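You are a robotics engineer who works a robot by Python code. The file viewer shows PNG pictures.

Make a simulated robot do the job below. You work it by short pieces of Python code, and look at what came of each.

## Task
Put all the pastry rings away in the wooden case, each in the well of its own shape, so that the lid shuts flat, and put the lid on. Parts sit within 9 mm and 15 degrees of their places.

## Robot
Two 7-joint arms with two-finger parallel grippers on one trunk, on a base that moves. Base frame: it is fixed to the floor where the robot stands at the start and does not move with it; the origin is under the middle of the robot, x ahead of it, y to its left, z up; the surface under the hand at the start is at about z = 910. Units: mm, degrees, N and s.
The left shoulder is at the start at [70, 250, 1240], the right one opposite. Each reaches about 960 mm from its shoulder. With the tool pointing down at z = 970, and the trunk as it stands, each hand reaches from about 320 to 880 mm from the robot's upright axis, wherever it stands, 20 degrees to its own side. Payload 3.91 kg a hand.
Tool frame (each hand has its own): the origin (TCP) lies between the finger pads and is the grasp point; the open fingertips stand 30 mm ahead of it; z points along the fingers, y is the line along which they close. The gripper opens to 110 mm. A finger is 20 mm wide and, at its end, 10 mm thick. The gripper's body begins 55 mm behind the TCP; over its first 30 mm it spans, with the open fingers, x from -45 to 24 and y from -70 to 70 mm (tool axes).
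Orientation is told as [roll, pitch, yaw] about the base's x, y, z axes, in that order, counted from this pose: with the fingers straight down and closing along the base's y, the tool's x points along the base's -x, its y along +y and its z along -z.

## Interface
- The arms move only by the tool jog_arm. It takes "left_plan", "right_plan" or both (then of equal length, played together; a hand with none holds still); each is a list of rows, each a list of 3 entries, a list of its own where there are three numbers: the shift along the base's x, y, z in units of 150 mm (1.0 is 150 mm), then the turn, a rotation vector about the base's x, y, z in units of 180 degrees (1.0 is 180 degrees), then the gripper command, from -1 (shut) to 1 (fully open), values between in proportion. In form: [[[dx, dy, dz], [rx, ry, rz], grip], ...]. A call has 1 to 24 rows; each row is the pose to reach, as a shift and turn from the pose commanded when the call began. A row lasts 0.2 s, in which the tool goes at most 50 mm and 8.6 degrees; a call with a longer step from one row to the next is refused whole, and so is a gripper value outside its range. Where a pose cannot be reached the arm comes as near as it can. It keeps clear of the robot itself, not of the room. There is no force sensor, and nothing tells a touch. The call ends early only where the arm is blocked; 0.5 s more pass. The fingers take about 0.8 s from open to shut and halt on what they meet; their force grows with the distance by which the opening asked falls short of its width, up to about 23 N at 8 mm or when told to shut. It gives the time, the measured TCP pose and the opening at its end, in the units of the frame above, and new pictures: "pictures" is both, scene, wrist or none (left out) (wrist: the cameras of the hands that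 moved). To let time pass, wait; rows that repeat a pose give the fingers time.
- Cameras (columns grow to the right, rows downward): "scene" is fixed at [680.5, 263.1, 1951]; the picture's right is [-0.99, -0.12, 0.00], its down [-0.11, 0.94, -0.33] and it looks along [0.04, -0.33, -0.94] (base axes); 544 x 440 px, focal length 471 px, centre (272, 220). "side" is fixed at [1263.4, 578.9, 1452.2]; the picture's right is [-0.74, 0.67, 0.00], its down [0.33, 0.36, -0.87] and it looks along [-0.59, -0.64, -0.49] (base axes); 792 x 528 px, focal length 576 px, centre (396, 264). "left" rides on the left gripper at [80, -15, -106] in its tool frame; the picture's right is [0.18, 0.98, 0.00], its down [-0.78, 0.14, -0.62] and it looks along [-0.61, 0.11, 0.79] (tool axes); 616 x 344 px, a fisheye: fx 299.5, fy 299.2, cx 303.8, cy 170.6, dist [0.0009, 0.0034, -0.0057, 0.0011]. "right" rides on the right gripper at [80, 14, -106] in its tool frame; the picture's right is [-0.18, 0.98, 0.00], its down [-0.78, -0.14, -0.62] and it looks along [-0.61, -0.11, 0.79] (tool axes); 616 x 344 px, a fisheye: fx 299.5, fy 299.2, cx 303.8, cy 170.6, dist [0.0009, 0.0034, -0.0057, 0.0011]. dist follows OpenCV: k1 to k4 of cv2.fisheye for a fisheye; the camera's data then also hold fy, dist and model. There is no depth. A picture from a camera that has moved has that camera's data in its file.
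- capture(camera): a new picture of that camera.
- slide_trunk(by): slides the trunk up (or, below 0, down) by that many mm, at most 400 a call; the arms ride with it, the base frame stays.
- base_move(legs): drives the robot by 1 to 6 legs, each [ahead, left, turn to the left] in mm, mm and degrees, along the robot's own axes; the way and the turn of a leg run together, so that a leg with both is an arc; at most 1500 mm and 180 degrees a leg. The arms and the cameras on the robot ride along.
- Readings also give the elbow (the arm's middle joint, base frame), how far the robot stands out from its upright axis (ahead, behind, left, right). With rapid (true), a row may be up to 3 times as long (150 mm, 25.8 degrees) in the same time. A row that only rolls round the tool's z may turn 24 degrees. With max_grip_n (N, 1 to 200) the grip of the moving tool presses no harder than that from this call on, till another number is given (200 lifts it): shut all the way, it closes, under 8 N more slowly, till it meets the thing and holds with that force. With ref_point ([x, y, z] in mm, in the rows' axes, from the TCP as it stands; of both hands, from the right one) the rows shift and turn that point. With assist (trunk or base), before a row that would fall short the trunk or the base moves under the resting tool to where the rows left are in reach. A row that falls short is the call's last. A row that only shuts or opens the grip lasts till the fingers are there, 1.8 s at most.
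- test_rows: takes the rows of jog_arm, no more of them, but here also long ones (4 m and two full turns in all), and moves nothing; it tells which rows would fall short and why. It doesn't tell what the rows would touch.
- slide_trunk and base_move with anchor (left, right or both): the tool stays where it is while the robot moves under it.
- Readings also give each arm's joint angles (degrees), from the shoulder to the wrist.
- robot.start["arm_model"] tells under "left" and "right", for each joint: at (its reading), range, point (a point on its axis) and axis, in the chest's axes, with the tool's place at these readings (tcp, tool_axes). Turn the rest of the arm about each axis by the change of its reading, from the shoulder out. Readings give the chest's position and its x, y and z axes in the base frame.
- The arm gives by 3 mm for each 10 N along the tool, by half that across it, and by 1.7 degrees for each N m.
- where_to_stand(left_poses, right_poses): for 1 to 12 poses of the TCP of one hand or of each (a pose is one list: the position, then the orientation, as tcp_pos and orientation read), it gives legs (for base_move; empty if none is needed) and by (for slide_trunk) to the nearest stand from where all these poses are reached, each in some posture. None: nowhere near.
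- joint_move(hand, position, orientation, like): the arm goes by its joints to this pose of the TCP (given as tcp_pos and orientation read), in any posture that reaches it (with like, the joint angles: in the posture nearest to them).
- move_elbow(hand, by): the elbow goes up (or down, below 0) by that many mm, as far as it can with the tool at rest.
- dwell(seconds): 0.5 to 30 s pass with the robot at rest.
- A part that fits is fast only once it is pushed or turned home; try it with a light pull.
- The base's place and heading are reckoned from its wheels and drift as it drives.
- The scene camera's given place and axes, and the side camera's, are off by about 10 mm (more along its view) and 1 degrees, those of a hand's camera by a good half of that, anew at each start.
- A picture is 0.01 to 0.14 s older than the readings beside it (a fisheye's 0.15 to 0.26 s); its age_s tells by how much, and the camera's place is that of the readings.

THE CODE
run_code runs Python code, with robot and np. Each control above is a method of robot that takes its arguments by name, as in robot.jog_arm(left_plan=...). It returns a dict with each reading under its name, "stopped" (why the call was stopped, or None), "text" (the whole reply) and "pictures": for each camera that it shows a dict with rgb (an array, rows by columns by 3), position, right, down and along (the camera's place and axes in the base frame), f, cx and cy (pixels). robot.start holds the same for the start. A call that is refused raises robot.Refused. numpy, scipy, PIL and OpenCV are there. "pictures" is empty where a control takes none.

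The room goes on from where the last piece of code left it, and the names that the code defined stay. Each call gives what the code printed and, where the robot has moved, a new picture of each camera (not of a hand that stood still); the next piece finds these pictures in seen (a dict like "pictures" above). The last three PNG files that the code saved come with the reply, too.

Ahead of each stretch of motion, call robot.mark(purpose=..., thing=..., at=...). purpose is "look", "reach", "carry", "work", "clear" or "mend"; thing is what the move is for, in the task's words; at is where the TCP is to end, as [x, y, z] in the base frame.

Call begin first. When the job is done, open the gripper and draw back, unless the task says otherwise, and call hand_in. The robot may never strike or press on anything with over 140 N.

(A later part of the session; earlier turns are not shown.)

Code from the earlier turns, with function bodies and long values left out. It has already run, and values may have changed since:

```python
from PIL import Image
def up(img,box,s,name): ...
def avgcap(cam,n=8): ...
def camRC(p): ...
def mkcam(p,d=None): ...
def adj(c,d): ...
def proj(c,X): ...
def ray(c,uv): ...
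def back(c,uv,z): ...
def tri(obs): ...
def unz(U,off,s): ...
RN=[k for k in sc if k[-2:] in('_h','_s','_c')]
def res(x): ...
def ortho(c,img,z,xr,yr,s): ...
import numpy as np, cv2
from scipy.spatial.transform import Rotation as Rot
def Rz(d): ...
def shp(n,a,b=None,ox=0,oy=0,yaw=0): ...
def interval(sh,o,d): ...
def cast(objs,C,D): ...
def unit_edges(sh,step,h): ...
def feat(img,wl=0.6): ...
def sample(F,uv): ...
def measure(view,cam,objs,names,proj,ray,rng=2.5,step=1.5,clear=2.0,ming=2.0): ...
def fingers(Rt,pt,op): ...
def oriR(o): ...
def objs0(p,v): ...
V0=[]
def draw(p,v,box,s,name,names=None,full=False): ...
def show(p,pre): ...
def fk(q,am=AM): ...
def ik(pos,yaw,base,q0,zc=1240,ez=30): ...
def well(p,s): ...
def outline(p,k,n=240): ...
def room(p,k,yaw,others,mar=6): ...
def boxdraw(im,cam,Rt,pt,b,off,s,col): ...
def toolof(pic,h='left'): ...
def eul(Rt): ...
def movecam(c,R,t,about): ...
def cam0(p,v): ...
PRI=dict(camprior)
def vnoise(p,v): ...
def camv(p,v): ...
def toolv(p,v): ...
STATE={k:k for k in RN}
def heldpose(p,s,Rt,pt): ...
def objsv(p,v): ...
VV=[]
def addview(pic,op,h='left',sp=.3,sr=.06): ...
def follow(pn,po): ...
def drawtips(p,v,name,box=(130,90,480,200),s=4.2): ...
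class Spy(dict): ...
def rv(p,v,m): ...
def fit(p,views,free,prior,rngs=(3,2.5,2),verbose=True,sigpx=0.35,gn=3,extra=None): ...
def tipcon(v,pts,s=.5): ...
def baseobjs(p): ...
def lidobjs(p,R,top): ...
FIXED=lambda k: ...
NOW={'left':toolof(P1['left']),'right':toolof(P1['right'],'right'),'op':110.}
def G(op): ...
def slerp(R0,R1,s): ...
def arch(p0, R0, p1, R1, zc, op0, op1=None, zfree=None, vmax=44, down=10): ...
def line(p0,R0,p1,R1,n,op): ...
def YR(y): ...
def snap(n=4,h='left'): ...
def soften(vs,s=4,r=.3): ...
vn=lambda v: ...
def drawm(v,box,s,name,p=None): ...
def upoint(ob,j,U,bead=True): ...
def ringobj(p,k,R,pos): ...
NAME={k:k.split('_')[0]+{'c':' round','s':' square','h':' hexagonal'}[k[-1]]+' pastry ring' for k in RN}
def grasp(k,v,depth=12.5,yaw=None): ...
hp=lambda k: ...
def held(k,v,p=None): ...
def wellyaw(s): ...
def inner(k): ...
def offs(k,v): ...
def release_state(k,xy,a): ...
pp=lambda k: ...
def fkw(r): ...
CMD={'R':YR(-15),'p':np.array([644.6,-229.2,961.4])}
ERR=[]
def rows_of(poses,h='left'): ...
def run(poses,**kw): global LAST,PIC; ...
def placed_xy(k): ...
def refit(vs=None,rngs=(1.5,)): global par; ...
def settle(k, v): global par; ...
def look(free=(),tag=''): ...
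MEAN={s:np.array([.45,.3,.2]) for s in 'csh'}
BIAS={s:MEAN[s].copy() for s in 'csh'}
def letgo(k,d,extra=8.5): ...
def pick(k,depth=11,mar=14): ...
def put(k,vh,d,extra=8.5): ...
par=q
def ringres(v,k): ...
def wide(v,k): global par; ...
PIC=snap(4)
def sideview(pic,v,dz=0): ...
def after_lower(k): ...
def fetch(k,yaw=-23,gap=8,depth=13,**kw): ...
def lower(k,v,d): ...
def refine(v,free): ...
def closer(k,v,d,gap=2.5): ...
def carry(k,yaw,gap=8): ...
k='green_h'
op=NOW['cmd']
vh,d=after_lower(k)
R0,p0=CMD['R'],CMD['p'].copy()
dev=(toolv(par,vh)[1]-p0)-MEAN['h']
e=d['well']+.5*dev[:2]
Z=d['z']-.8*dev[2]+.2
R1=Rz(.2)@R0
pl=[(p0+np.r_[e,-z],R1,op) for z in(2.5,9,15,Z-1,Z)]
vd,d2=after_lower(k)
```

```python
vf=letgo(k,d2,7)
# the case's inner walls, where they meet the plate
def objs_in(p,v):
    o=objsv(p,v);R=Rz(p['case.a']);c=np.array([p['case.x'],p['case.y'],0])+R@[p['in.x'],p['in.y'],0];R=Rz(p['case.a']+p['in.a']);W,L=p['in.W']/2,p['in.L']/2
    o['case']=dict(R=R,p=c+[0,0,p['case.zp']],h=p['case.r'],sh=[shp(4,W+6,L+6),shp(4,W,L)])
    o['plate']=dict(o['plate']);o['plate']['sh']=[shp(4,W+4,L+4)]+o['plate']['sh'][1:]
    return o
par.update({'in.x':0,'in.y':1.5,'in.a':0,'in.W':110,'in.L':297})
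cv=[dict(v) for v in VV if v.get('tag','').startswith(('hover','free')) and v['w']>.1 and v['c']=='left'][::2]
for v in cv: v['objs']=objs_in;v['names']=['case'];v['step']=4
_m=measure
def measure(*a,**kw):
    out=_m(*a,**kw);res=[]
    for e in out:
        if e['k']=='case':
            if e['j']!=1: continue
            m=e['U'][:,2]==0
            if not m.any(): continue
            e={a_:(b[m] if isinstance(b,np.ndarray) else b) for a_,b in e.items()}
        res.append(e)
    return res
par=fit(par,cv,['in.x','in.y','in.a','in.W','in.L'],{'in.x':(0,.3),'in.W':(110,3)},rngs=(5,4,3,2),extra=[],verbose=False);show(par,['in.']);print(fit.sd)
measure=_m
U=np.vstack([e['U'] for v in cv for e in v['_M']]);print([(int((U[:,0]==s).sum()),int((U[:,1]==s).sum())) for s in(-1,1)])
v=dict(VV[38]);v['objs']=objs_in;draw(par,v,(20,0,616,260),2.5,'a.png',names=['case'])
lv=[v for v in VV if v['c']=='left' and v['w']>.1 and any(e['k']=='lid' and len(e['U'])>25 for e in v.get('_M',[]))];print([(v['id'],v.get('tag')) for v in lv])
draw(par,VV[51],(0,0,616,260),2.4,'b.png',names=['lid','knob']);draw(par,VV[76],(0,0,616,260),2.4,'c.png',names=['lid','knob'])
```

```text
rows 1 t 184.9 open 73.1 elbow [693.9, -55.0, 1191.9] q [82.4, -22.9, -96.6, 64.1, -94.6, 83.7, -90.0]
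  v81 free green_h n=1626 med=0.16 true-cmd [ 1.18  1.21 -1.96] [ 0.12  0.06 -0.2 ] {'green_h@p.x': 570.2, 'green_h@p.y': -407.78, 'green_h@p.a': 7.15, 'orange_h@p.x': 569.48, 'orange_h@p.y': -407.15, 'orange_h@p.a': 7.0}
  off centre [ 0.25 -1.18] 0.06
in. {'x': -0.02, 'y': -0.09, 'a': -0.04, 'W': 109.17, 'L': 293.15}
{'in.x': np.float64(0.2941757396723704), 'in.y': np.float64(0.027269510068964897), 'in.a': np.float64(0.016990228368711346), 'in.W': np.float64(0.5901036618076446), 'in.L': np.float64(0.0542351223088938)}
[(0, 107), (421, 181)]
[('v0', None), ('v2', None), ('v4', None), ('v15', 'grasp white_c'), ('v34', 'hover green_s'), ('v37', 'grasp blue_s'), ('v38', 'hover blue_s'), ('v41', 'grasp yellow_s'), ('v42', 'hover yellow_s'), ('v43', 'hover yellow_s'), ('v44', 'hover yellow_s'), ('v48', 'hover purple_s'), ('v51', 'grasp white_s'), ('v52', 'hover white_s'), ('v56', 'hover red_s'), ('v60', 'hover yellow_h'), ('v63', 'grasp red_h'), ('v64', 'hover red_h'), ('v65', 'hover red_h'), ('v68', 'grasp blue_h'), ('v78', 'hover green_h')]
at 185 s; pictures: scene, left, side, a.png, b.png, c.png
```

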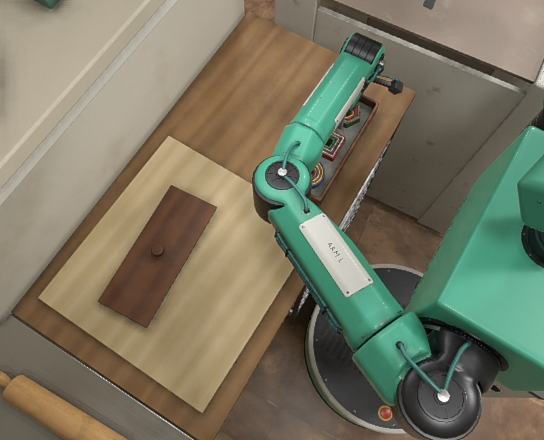

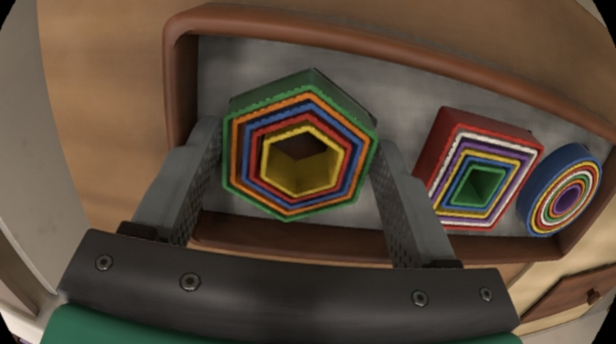

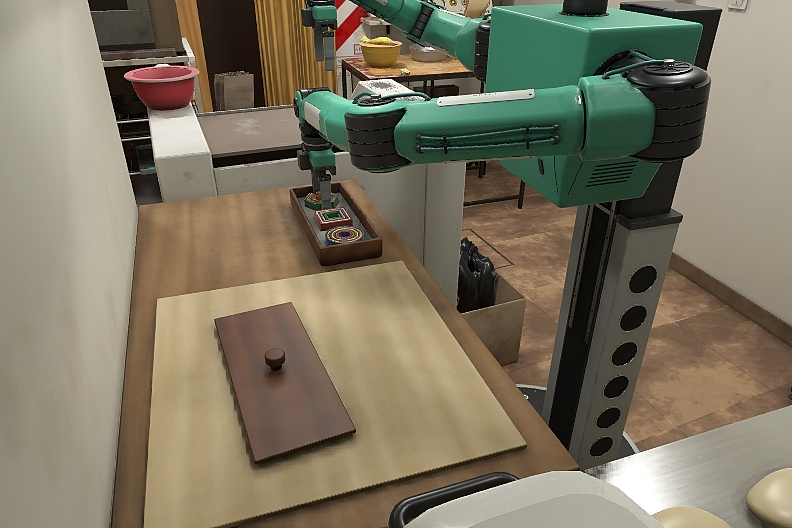

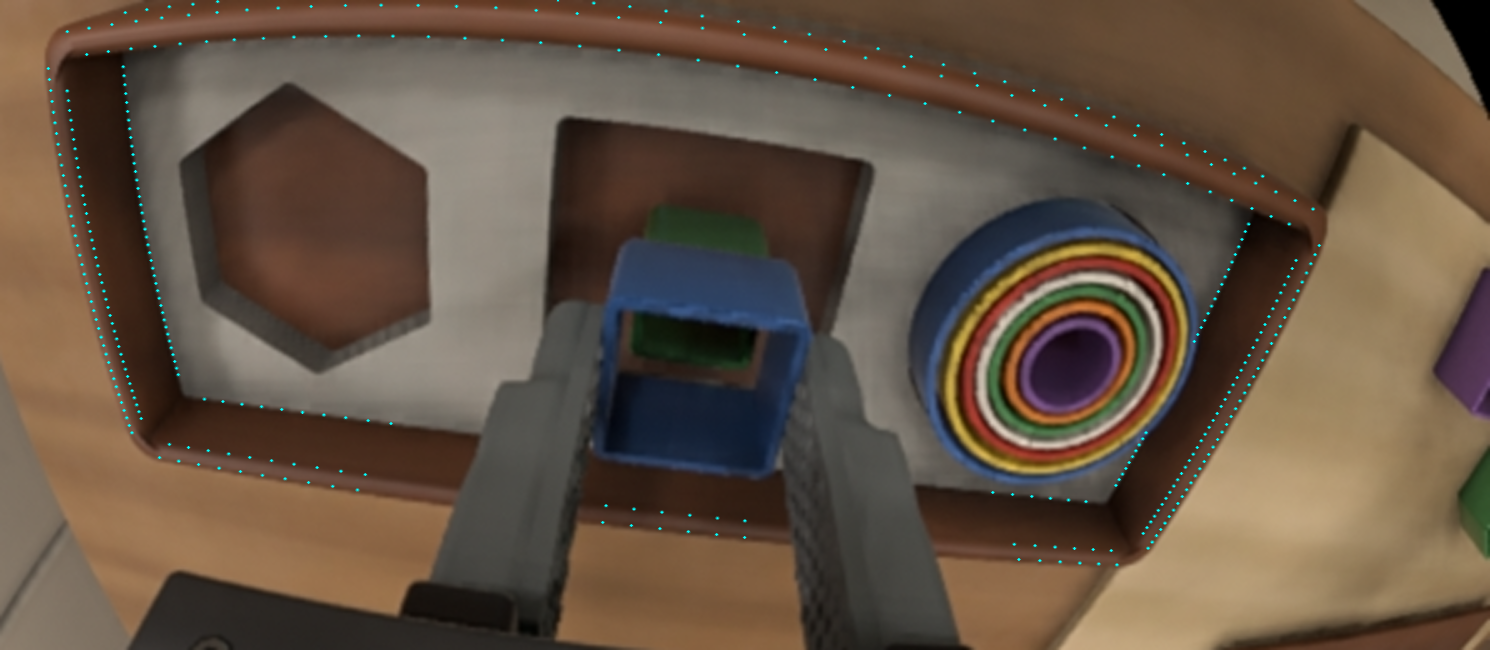

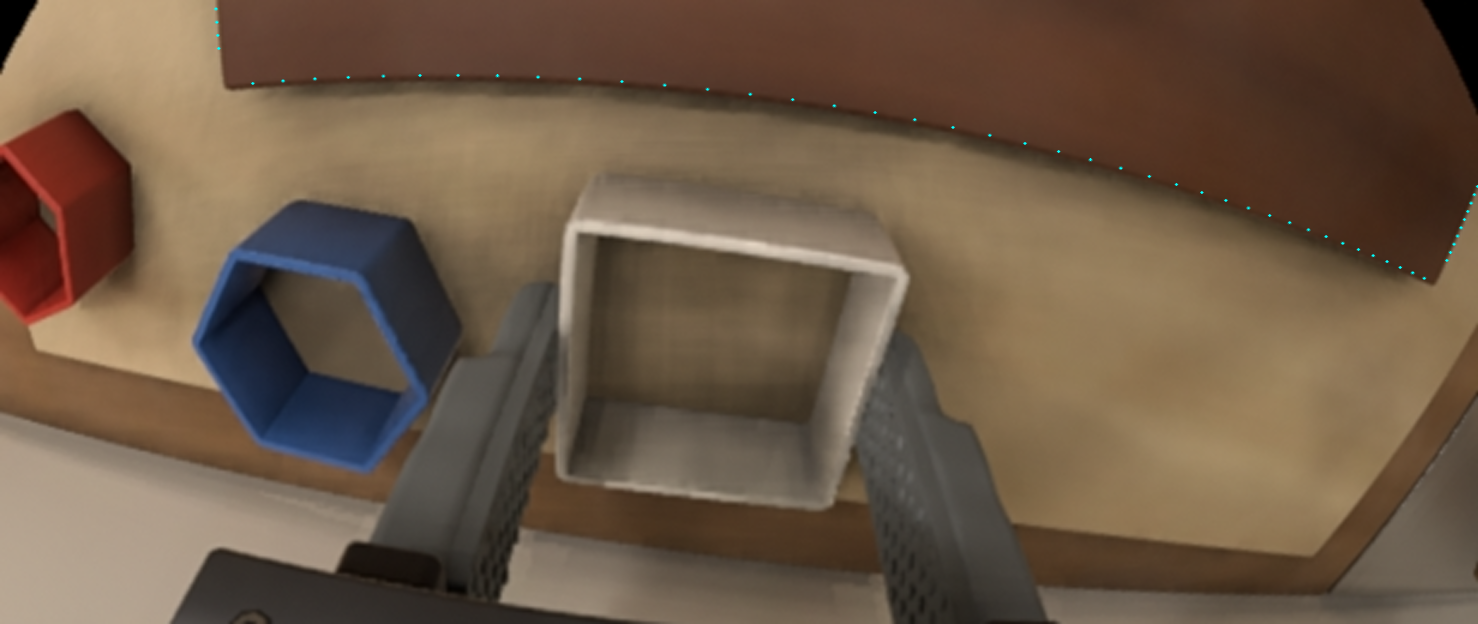

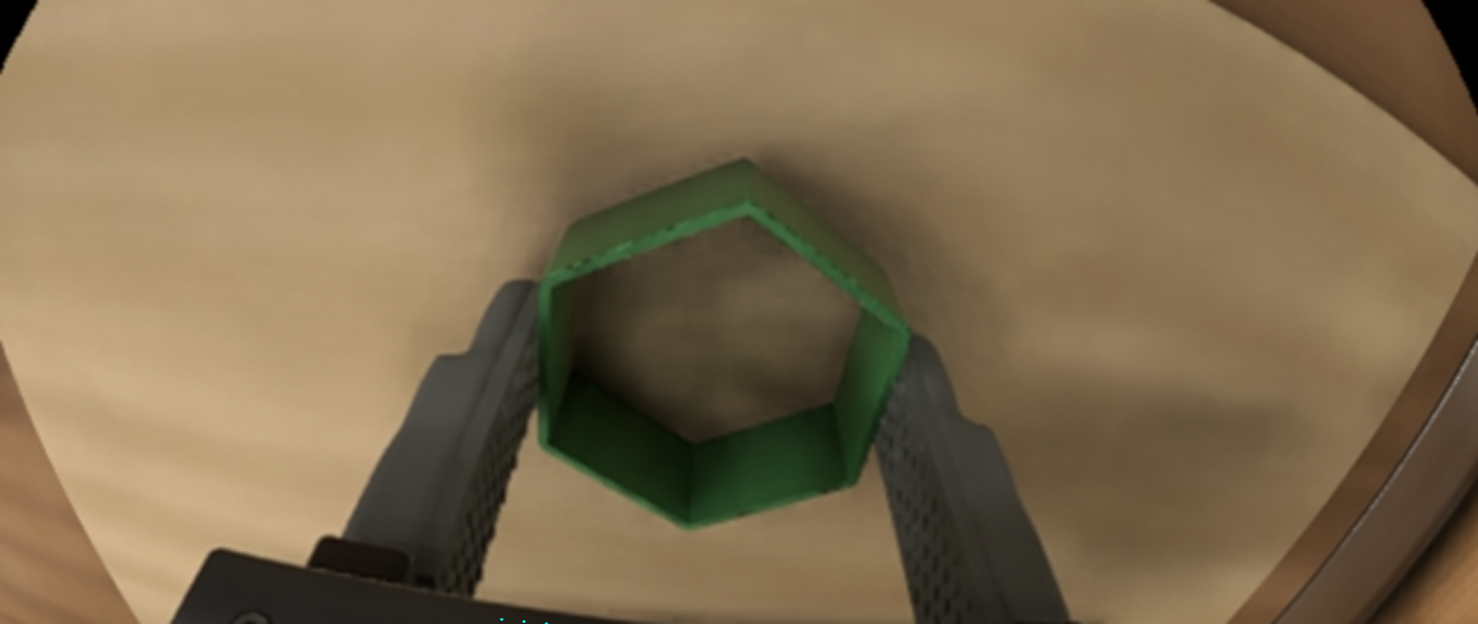

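```python
import inspect
S=snap(8,'scene');D=snap(8,'side');Rr=snap(4,'right')
cs=cam0(par,V0[0]);cd=cam0(par,V0[1])
K=np.array([[par['lid.x'],par['lid.y'],945.]])
print(proj(cs,K),proj(cd,K))
Image.fromarray(S['rgb']).resize((1088,880),Image.BICUBIC).save('s.png')
Image.fromarray(D['rgb']).resize((1584,1056),Image.BICUBIC).save('d.png')
```

```text
[[157.20926285 249.65609952]] [[274.92090743 357.21650879]]
at 185 s; pictures: s.png, d.png
```

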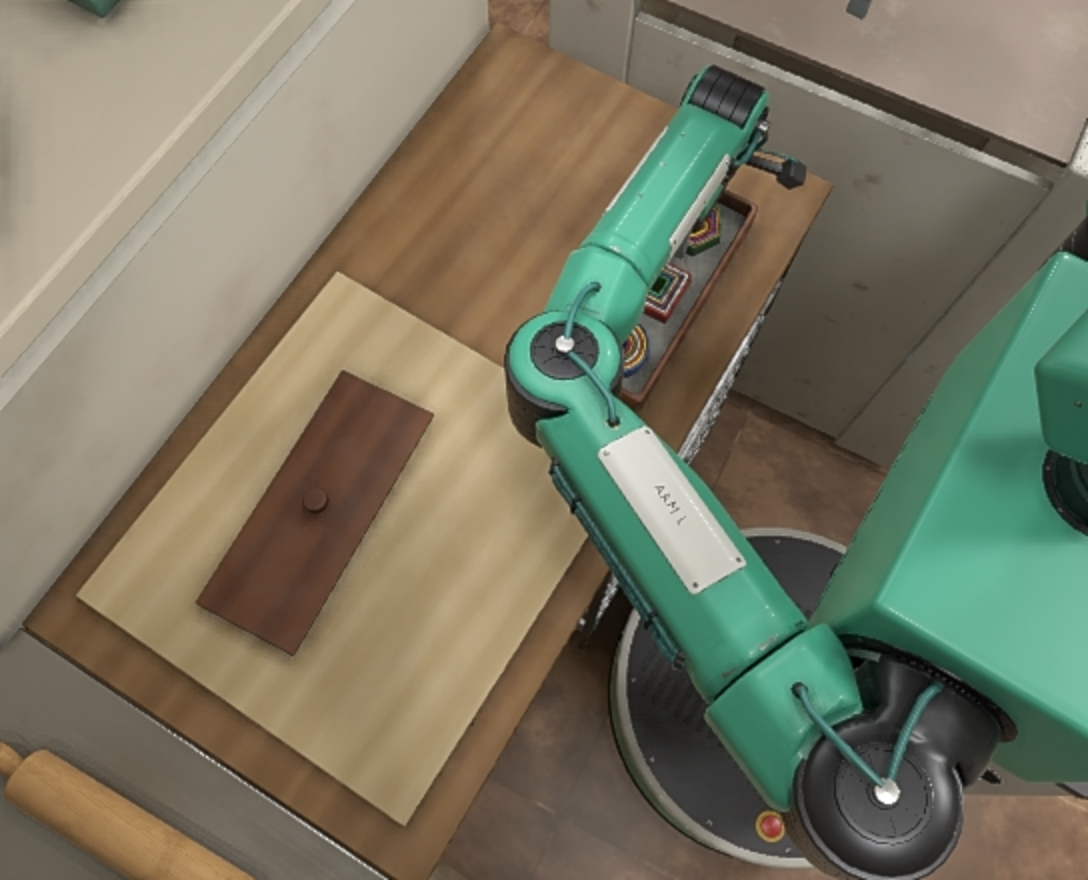

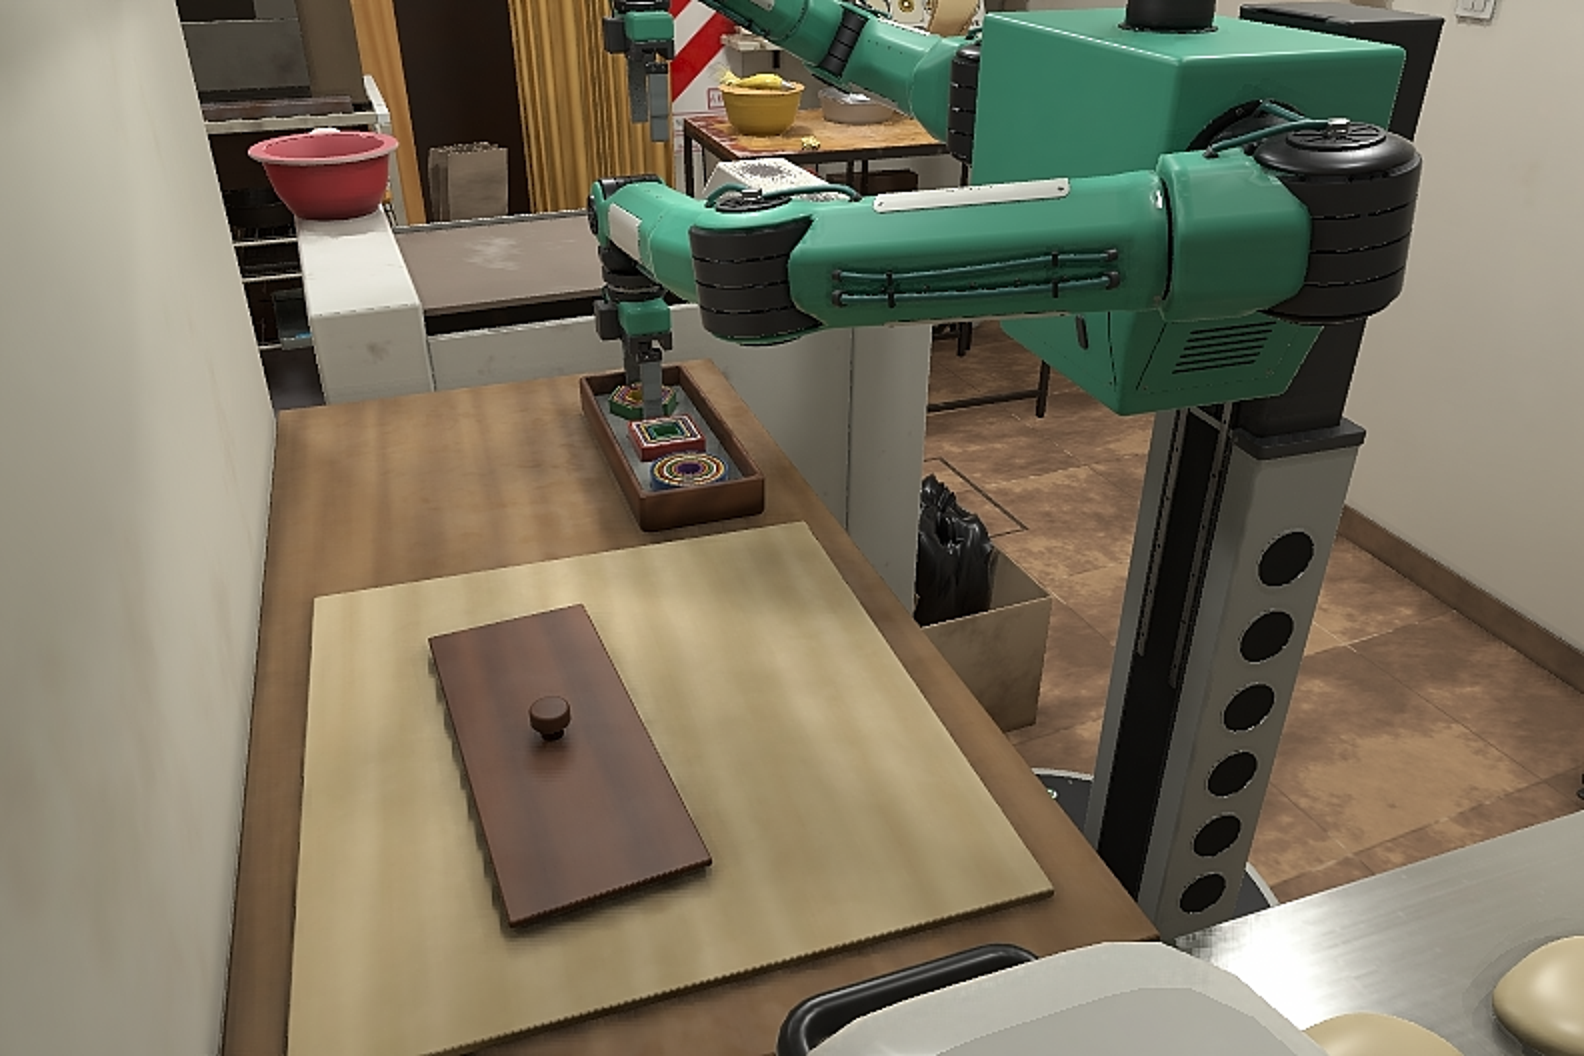

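```python
g=lambda p:(255*(p['flt']/255.)**.6).astype(np.uint8)
up(g(D),(250,335,300,380),18,'k1.png')
w=sideview(D,VV[-1]);draw(par,w,(200,290,370,475),6,'k2.png')
up(g(S),(137,230,177,270),20,'k3.png')
print(list(objsv(par,VV[-1]).keys()))
```

```text
['case', 'plate', 'floor', 'brd', 'red_h', 'blue_h', 'white_s', 'yellow_s', 'red_c', 'white_c', 'blue_s', 'blue_c', 'green_c', 'purple_s', 'orange_c', 'green_h', 'yellow_c', 'green_s', 'yellow_h', 'orange_h', 'red_s', 'purple_c', 'lid', 'knob', 'f-1', 'g-1', 'f1', 'g1']
at 185 s; pictures: k1.png, k2.png, k3.png
```

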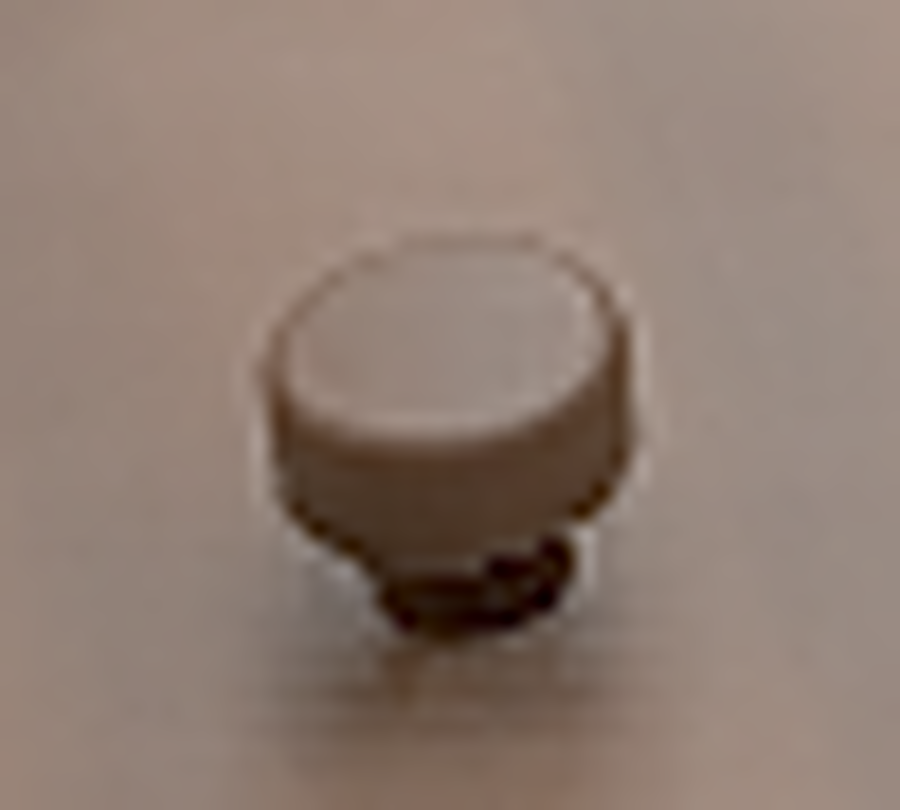

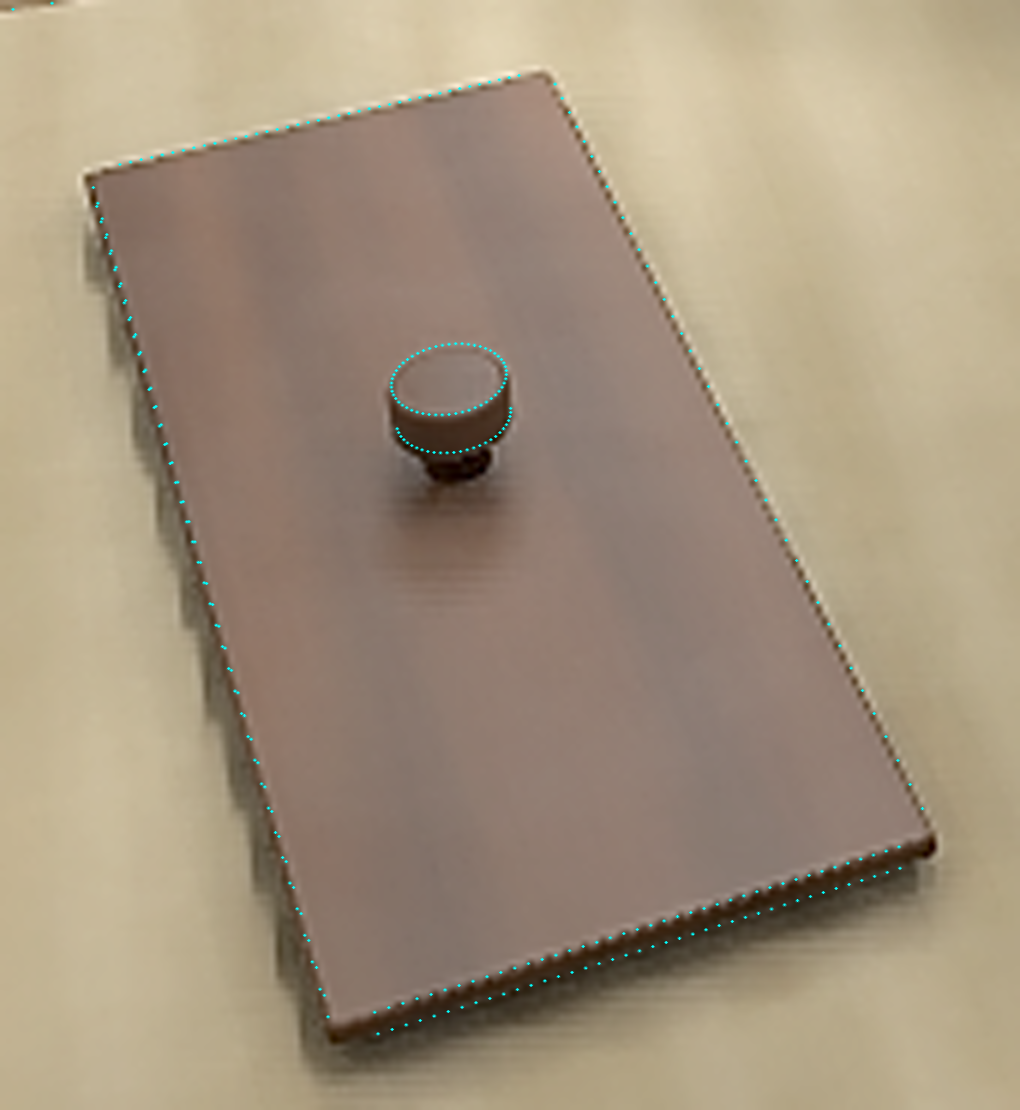

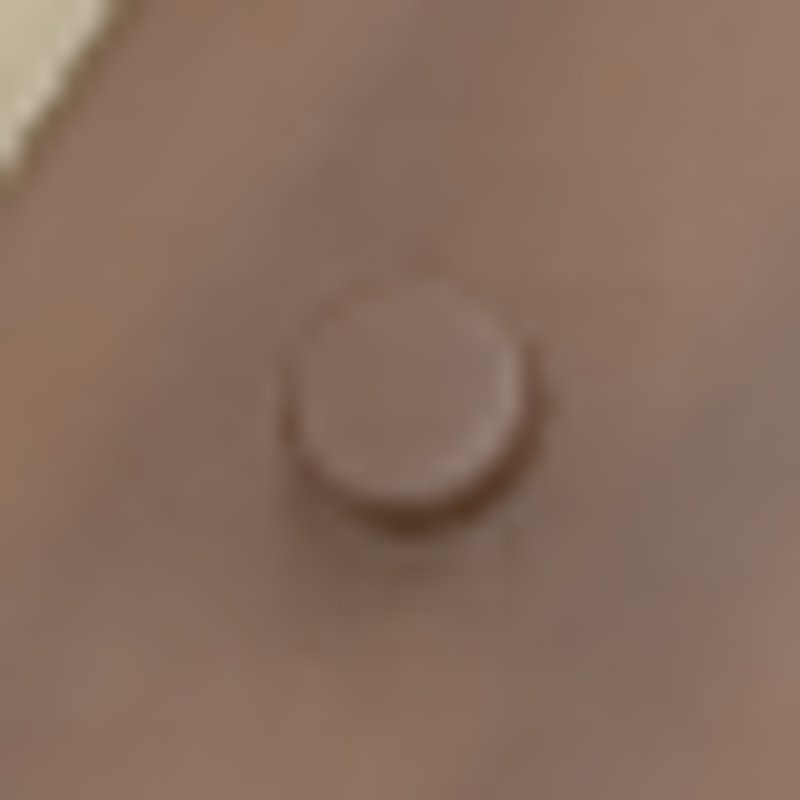

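```python
pg=np.array([par['lid.x'],par['lid.y']-1.0,par['lid.z']+4+30+1.2]);Rg=YR(par['lid.a'])
P=arch(CMD['p'],CMD['R'],pg,Rg,1025,73,52,zfree=988,down=30)
for p,R,o in P: print(np.round(p,1),o)
print(len(P));print(robot.test_rows(left_plan=rows_of(P[:24]))['text'])
```

```text
[ 567.5 -407.7  973.3] 73
[ 572.2 -402.7  996.2] 73
[ 597.3 -375.6 1007.1] 52
[ 626.7 -343.8 1013.7] 52
[ 656.4 -311.8 1018.2] 52
[ 686.1 -279.8 1021.3] 52
[ 715.8 -247.7 1023.4] 52
[ 745.6 -215.6 1024.7] 52
[ 775.4 -183.4 1025.1] 52
[ 805.1 -151.3 1024.7] 52
[ 834.9 -119.2 1023.5] 52
[ 864.6  -87.1 1021.2] 52
[ 894.3  -55.  1017.6] 52
[ 922.6  -24.5 1012.2] 52
[ 9.4490e+02 -5.0000e-01  1.0043e+03] 52
[953.5   8.9 986.5] 52
[953.5   8.9 970.7] 52
[953.5   8.9 963.7] 52
18
every row is in reach
at 185 s; pictures: scene, side
```

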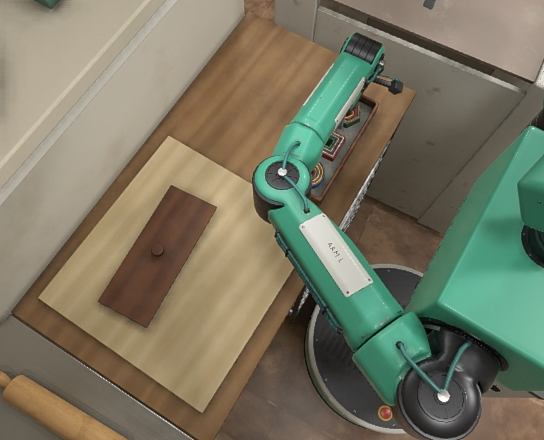

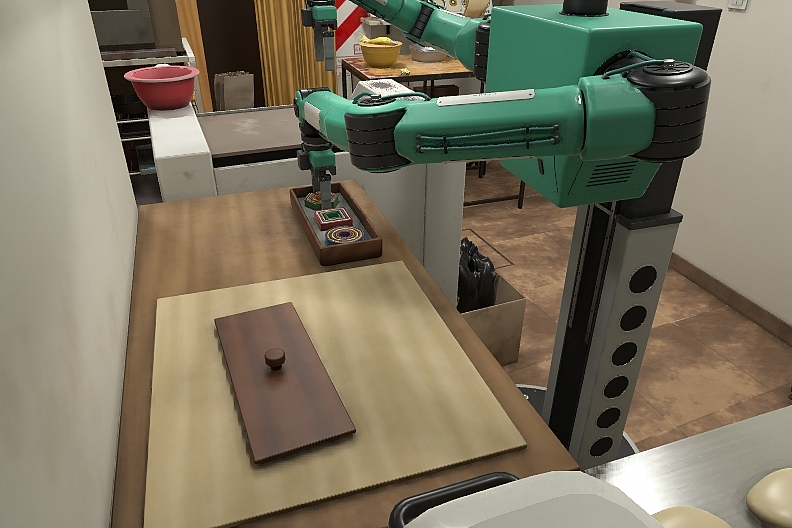

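```python
robot.mark(purpose='reach',thing='lid',at=pg.round().tolist())
NOW['cmd']=15
run(P+[(pg,Rg,52),(pg,Rg,NOW['cmd'])])
hs='lid@h';STATE['lid']=hs
for nm,val,sd in(('x',0,1.5),('y',.1,.3),('z',par['lid.z']-pg[2]+1.2,1),('a',0,1.),('rx',0,.4),('ry',0,.6)): par[f'{hs}.{nm}']=val;PRI[f'{hs}.{nm}']=(val,sd)
v=addview(PIC,NOW['op'],sp=1.3,sr=.2)
Image.fromarray(PIC['rgb']).resize((1232,688),Image.BICUBIC).save('l.png')
draw(par,v,(0,0,616,344),2,'m.png')
```

```text
rows 20 t 190.0 open 27.1 elbow [825.0, 359.9, 1207.3] q [83.5, 43.2, -93.7, 90.8, -95.0, 82.0, -125.4]
at 190 s; pictures: scene, left, side, l.png, m.png
```

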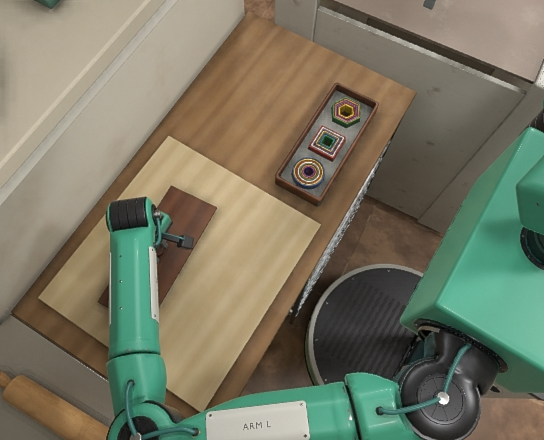

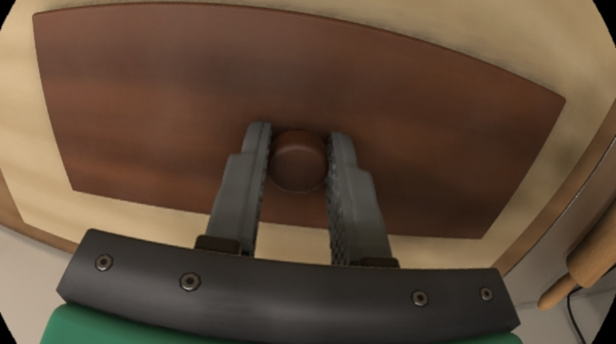

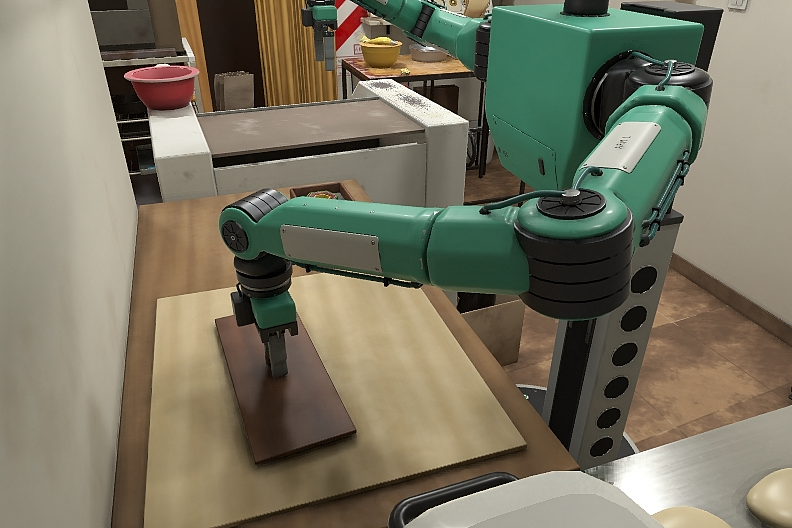

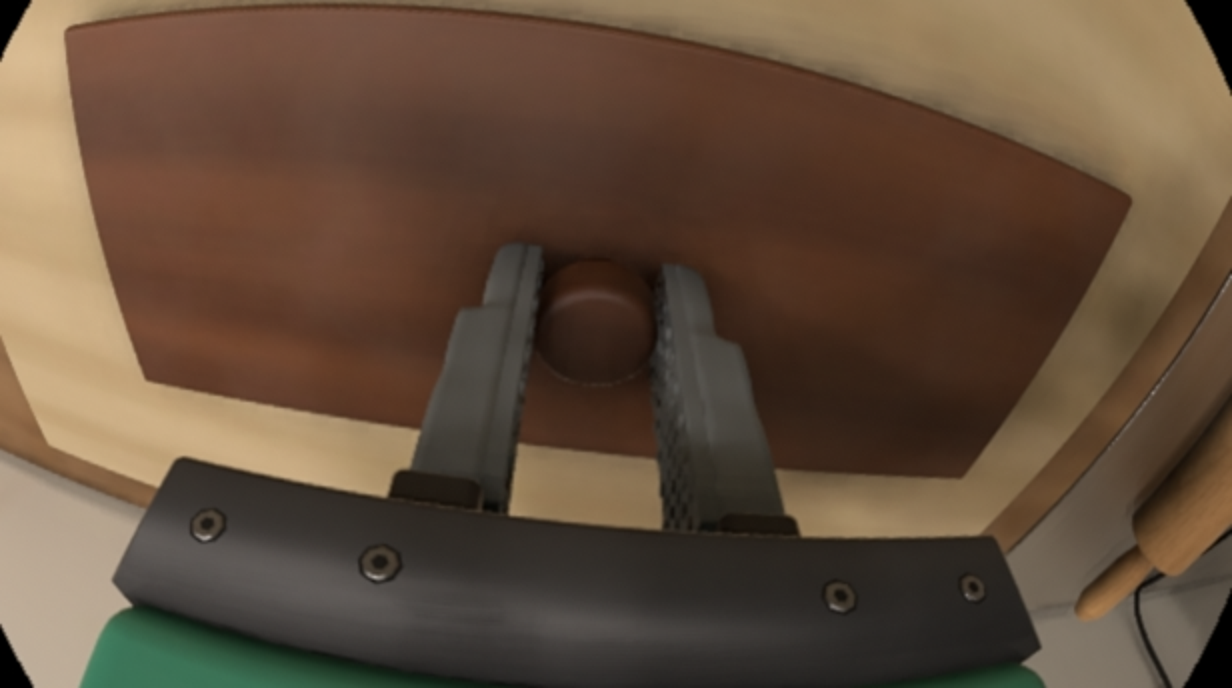

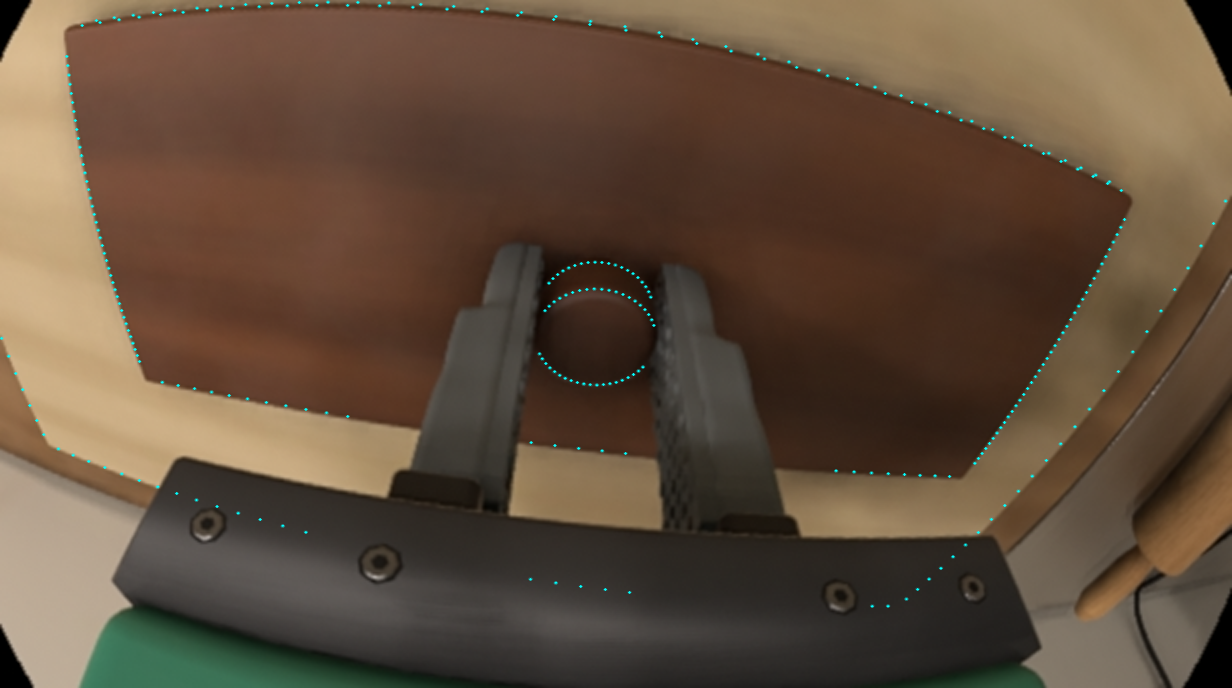

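```python
VV.pop()
for j in range(6): par.pop(f"{v['id']}.n{j}");PRI.pop(f"{v['id']}.n{j}")
par['lid.t']=4.5
hpL=[f'lid@h.{n}' for n in ('x','y','z','a','rx','ry')]
vg=look(hpL,'grasp lid')
print({k:round(fit.sd[k],2) for k in hpL})
Rl,cl=heldpose(par,hs,*toolv(par,vg));print(np.round(cl,2),Rot.from_matrix(Rl).as_euler('xyz',degrees=True).round(2))
S1=snap(8,'scene');D1=snap(8,'side');R1p=snap(6,'right')
up(g(S1),(265,70,390,215),7,'s.png')
Image.fromarray(g(R1p)).resize((1232,688),Image.BICUBIC).save('r.png')
drawm(vg,(0,0,616,344),2,'m.png')
```

```text
v82 grasp lid n=152 med=0.13 true-cmd [-0.39  1.29 -1.25] [ 0.16 -0.04  0.1 ] {'lid@h.x': 0.31, 'lid@h.y': 0.14, 'lid@h.z': -33.86, 'lid@h.a': -0.13, 'lid@h.rx': -0.12, 'lid@h.ry': -0.24}
{'lid@h.x': np.float64(0.09), 'lid@h.y': np.float64(0.25), 'lid@h.z': np.float64(0.09), 'lid@h.a': np.float64(0.06), 'lid@h.rx': np.float64(0.08), 'lid@h.ry': np.float64(0.14)}
[953.51  10.29 928.6 ] [  0.05  -0.23 -18.93]
at 190 s; pictures: s.png, r.png, m.png
```

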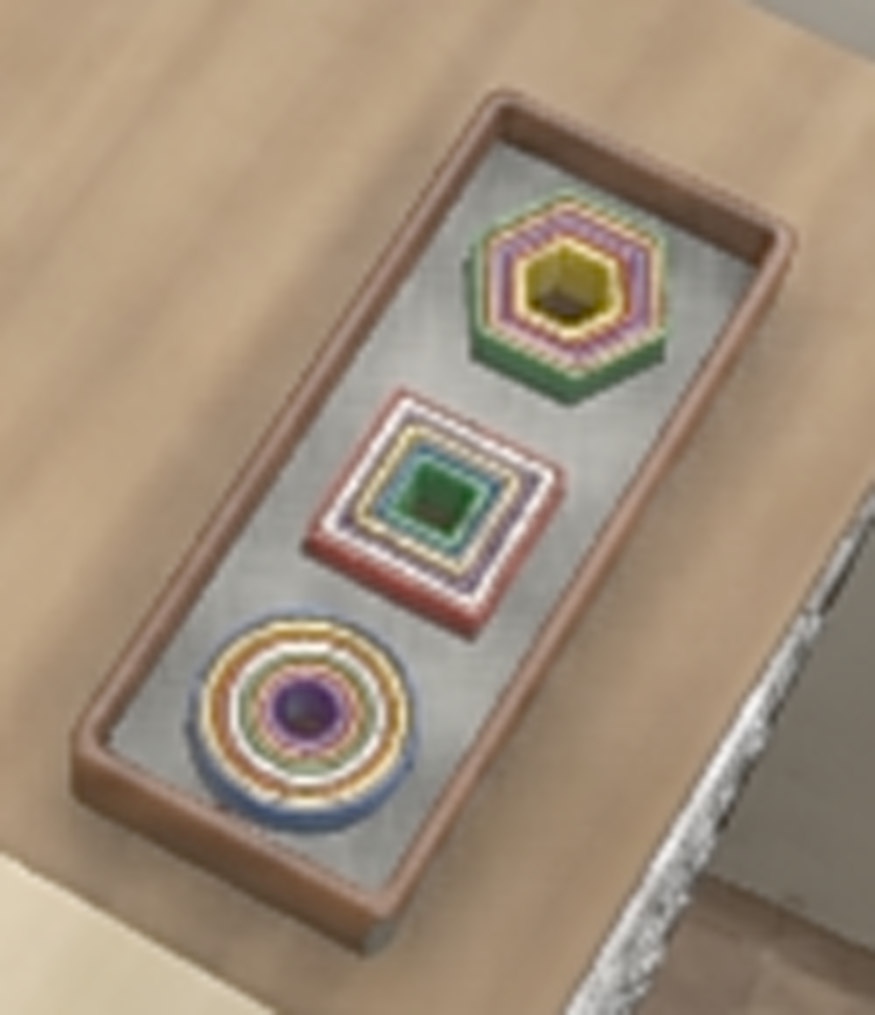

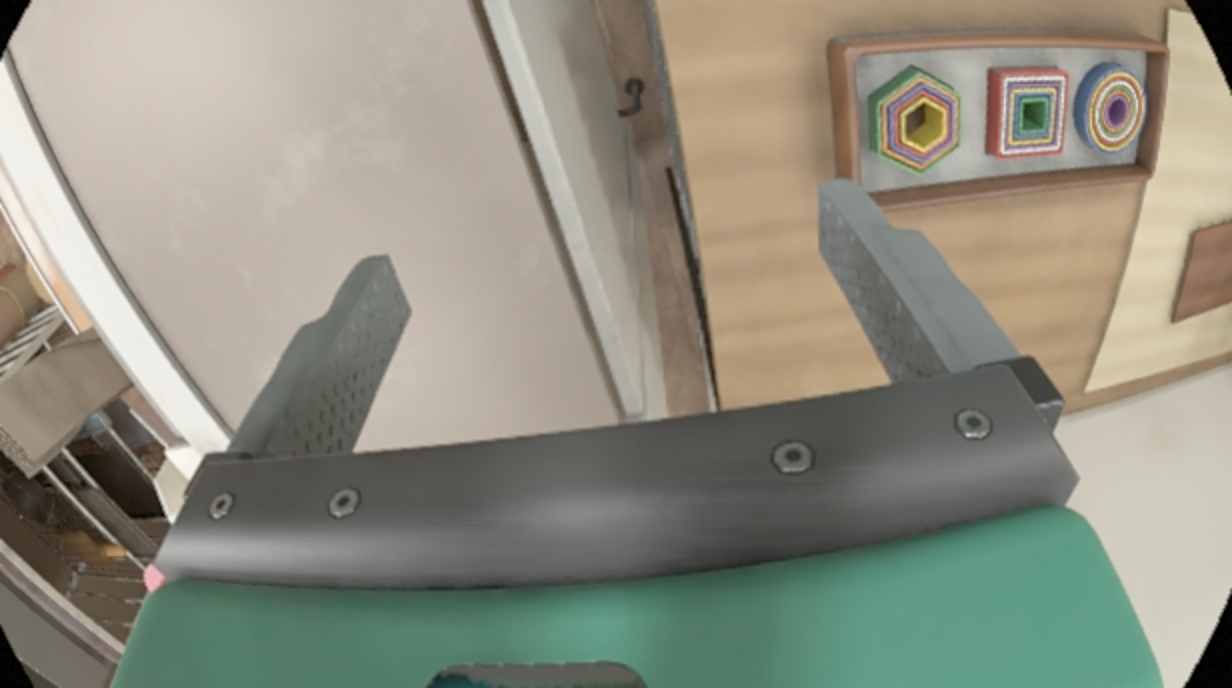

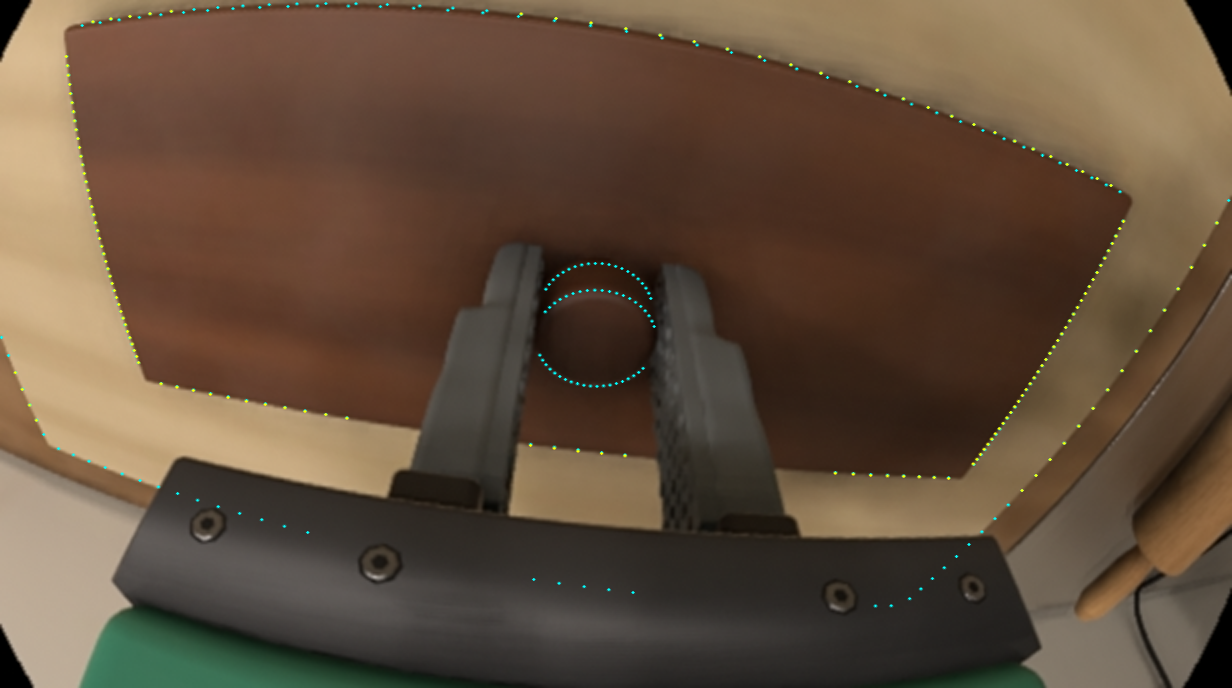

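```python
vr=addview(R1p,110,'right',sp=3,sr=.6);vr['names']=RN+['plate','brd'];vr['state']['lid']='lid'
par=fit(par,[vr],vn(vr),PRI,rngs=(5,4,3,2,1.5),extra=[])
print(np.round([par[k] for k in vn(vr)],2))
vr['objs']=objs_in
draw(par,vr,(400,0,616,130),6,'r.png',names=['case','plate','brd','green_h','red_s','blue_c'])
Rc=Rz(par['case.a']+par['in.a']);cc=np.array([par['case.x'],par['case.y'],0])+Rz(par['case.a'])@[par['in.x'],par['in.y'],0]
print(cc,par['in.a'],par['in.W'],par['in.L'],par['case.r'],BIAS,MEAN)
print([ (t,np.round(e,2),np.round(er,2)) for t,p,e,er in ERR if t.endswith('_s') and t.startswith(('hover','low'))])
```

```text
v83 n=1472 med=0.20
[ 0.6   0.19  1.04 -0.35 -0.25  0.06]
[ 607.16545742 -318.5206052     0.        ] -0.041593323508123725 109.16816272104101 293.15112331600693 22 {'c': array([0.45, 0.3 , 0.2 ]), 's': array([ 0.3,  0.7, -1.8]), 'h': array([ 0.5,  0.9, -2. ])} {'c': array([0.45, 0.3 , 0.2 ]), 's': array([ 0.3,  0.7, -1.8]), 'h': array([ 0.8 ,  1.25, -2.1 ])}
[('hover green_s', array([ 0.09,  0.85, -1.57]), array([ 0.08, -0.33,  0.2 ])), ('hover blue_s', array([ 0.22, -0.4 ,  0.23]), array([ 0.42, -0.04, -0.21])), ('hover yellow_s', array([0.54, 1.32, 0.63]), array([-0.34, -0.18,  0.34])), ('hover yellow_s', array([0.54, 1.32, 0.63]), array([-0.34, -0.18,  0.34])), ('hover yellow_s', array([ 0.62,  1.69, -3.84]), array([0.1 , 0.12, 0.4 ])), ('hover purple_s', array([ 0.05,  0.82, -2.43]), array([ 0.07, -0.05, -0.06])), ('hover white_s', array([ 2.5 , -0.85, -0.95]), array([ 1.92,  0.28, -0.77])), ('hover red_s', array([-0.14, -0.48, -2.27]), array([ 0.23, -0.14, -0.18]))]
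at 190 s; pictures: r.png
```

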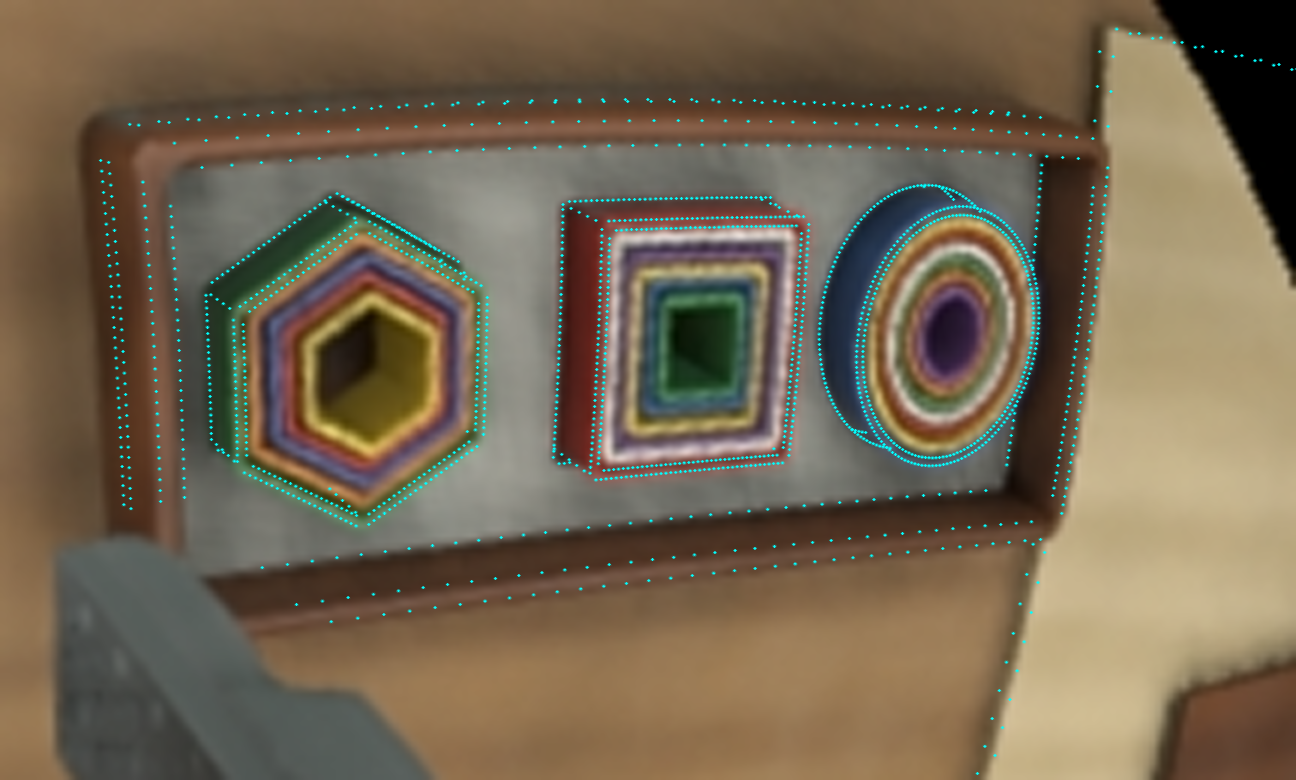

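```python
ya=par['case.a']+par['in.a']-par['lid@h.a'];R1=YR(ya)
R_,c_=heldpose(par,hs,R1,np.zeros(3))
zrim=par['case.zp']+par['case.r']
th=np.r_[cc[:2],zrim+8+11.7]-c_-BIAS['s']
P=arch(CMD['p'],CMD['R'],th,R1,1035,NOW['cmd'],zfree=CMD['p'][2]+25,vmax=38,down=10)
for p,R,o in P: print(np.round(p,1),end=' ')
t=robot.test_rows(left_plan=rows_of((P+P[-1:]*2)[:24]))['text'];print(len(P),t)
assert 'every row is in reach' in t
robot.mark(purpose='carry',thing='lid',at=(th-[0,0,15]).round().tolist())
run(P+P[-1:]*2)
S2=snap(8,'scene');D2=snap(8,'side');R2=snap(6,'right')
up(g(R2),(400,0,616,130),6,'r.png');up(g(D2),(270,150,410,290),7,'d.png');up(g(S2),(265,70,390,215),7,'s.png')
```

```text
[953.5   8.9 976.4] [948.    3.7 998.2] [ 923.6  -19.4 1010.1] [ 897.1  -44.5 1017.8] [ 870.4  -69.7 1023.6] [ 843.6  -95.1 1028.1] [ 816.6 -120.6 1031.6] [ 789.7 -146.1 1034.2] [ 762.7 -171.6 1036.1] [ 735.6 -197.2 1037.1] [ 708.6 -222.7 1037.3] [ 681.5 -248.3 1036.4] [ 654.6 -273.8 1034. ] [ 630.5 -296.5 1029.8] [ 613.2 -313.  1023.4] [ 606.5 -319.2 1011.7] [ 606.5 -319.2 1004.1] 17 every row is in reach
rows 19 t 194.5 open 27.1 elbow [763.8, 17.2, 1219.9] q [86.8, -7.9, -93.8, 85.8, -93.0, 86.6, -83.7]
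at 195 s; pictures: scene, left, side, r.png, d.png, s.png
```

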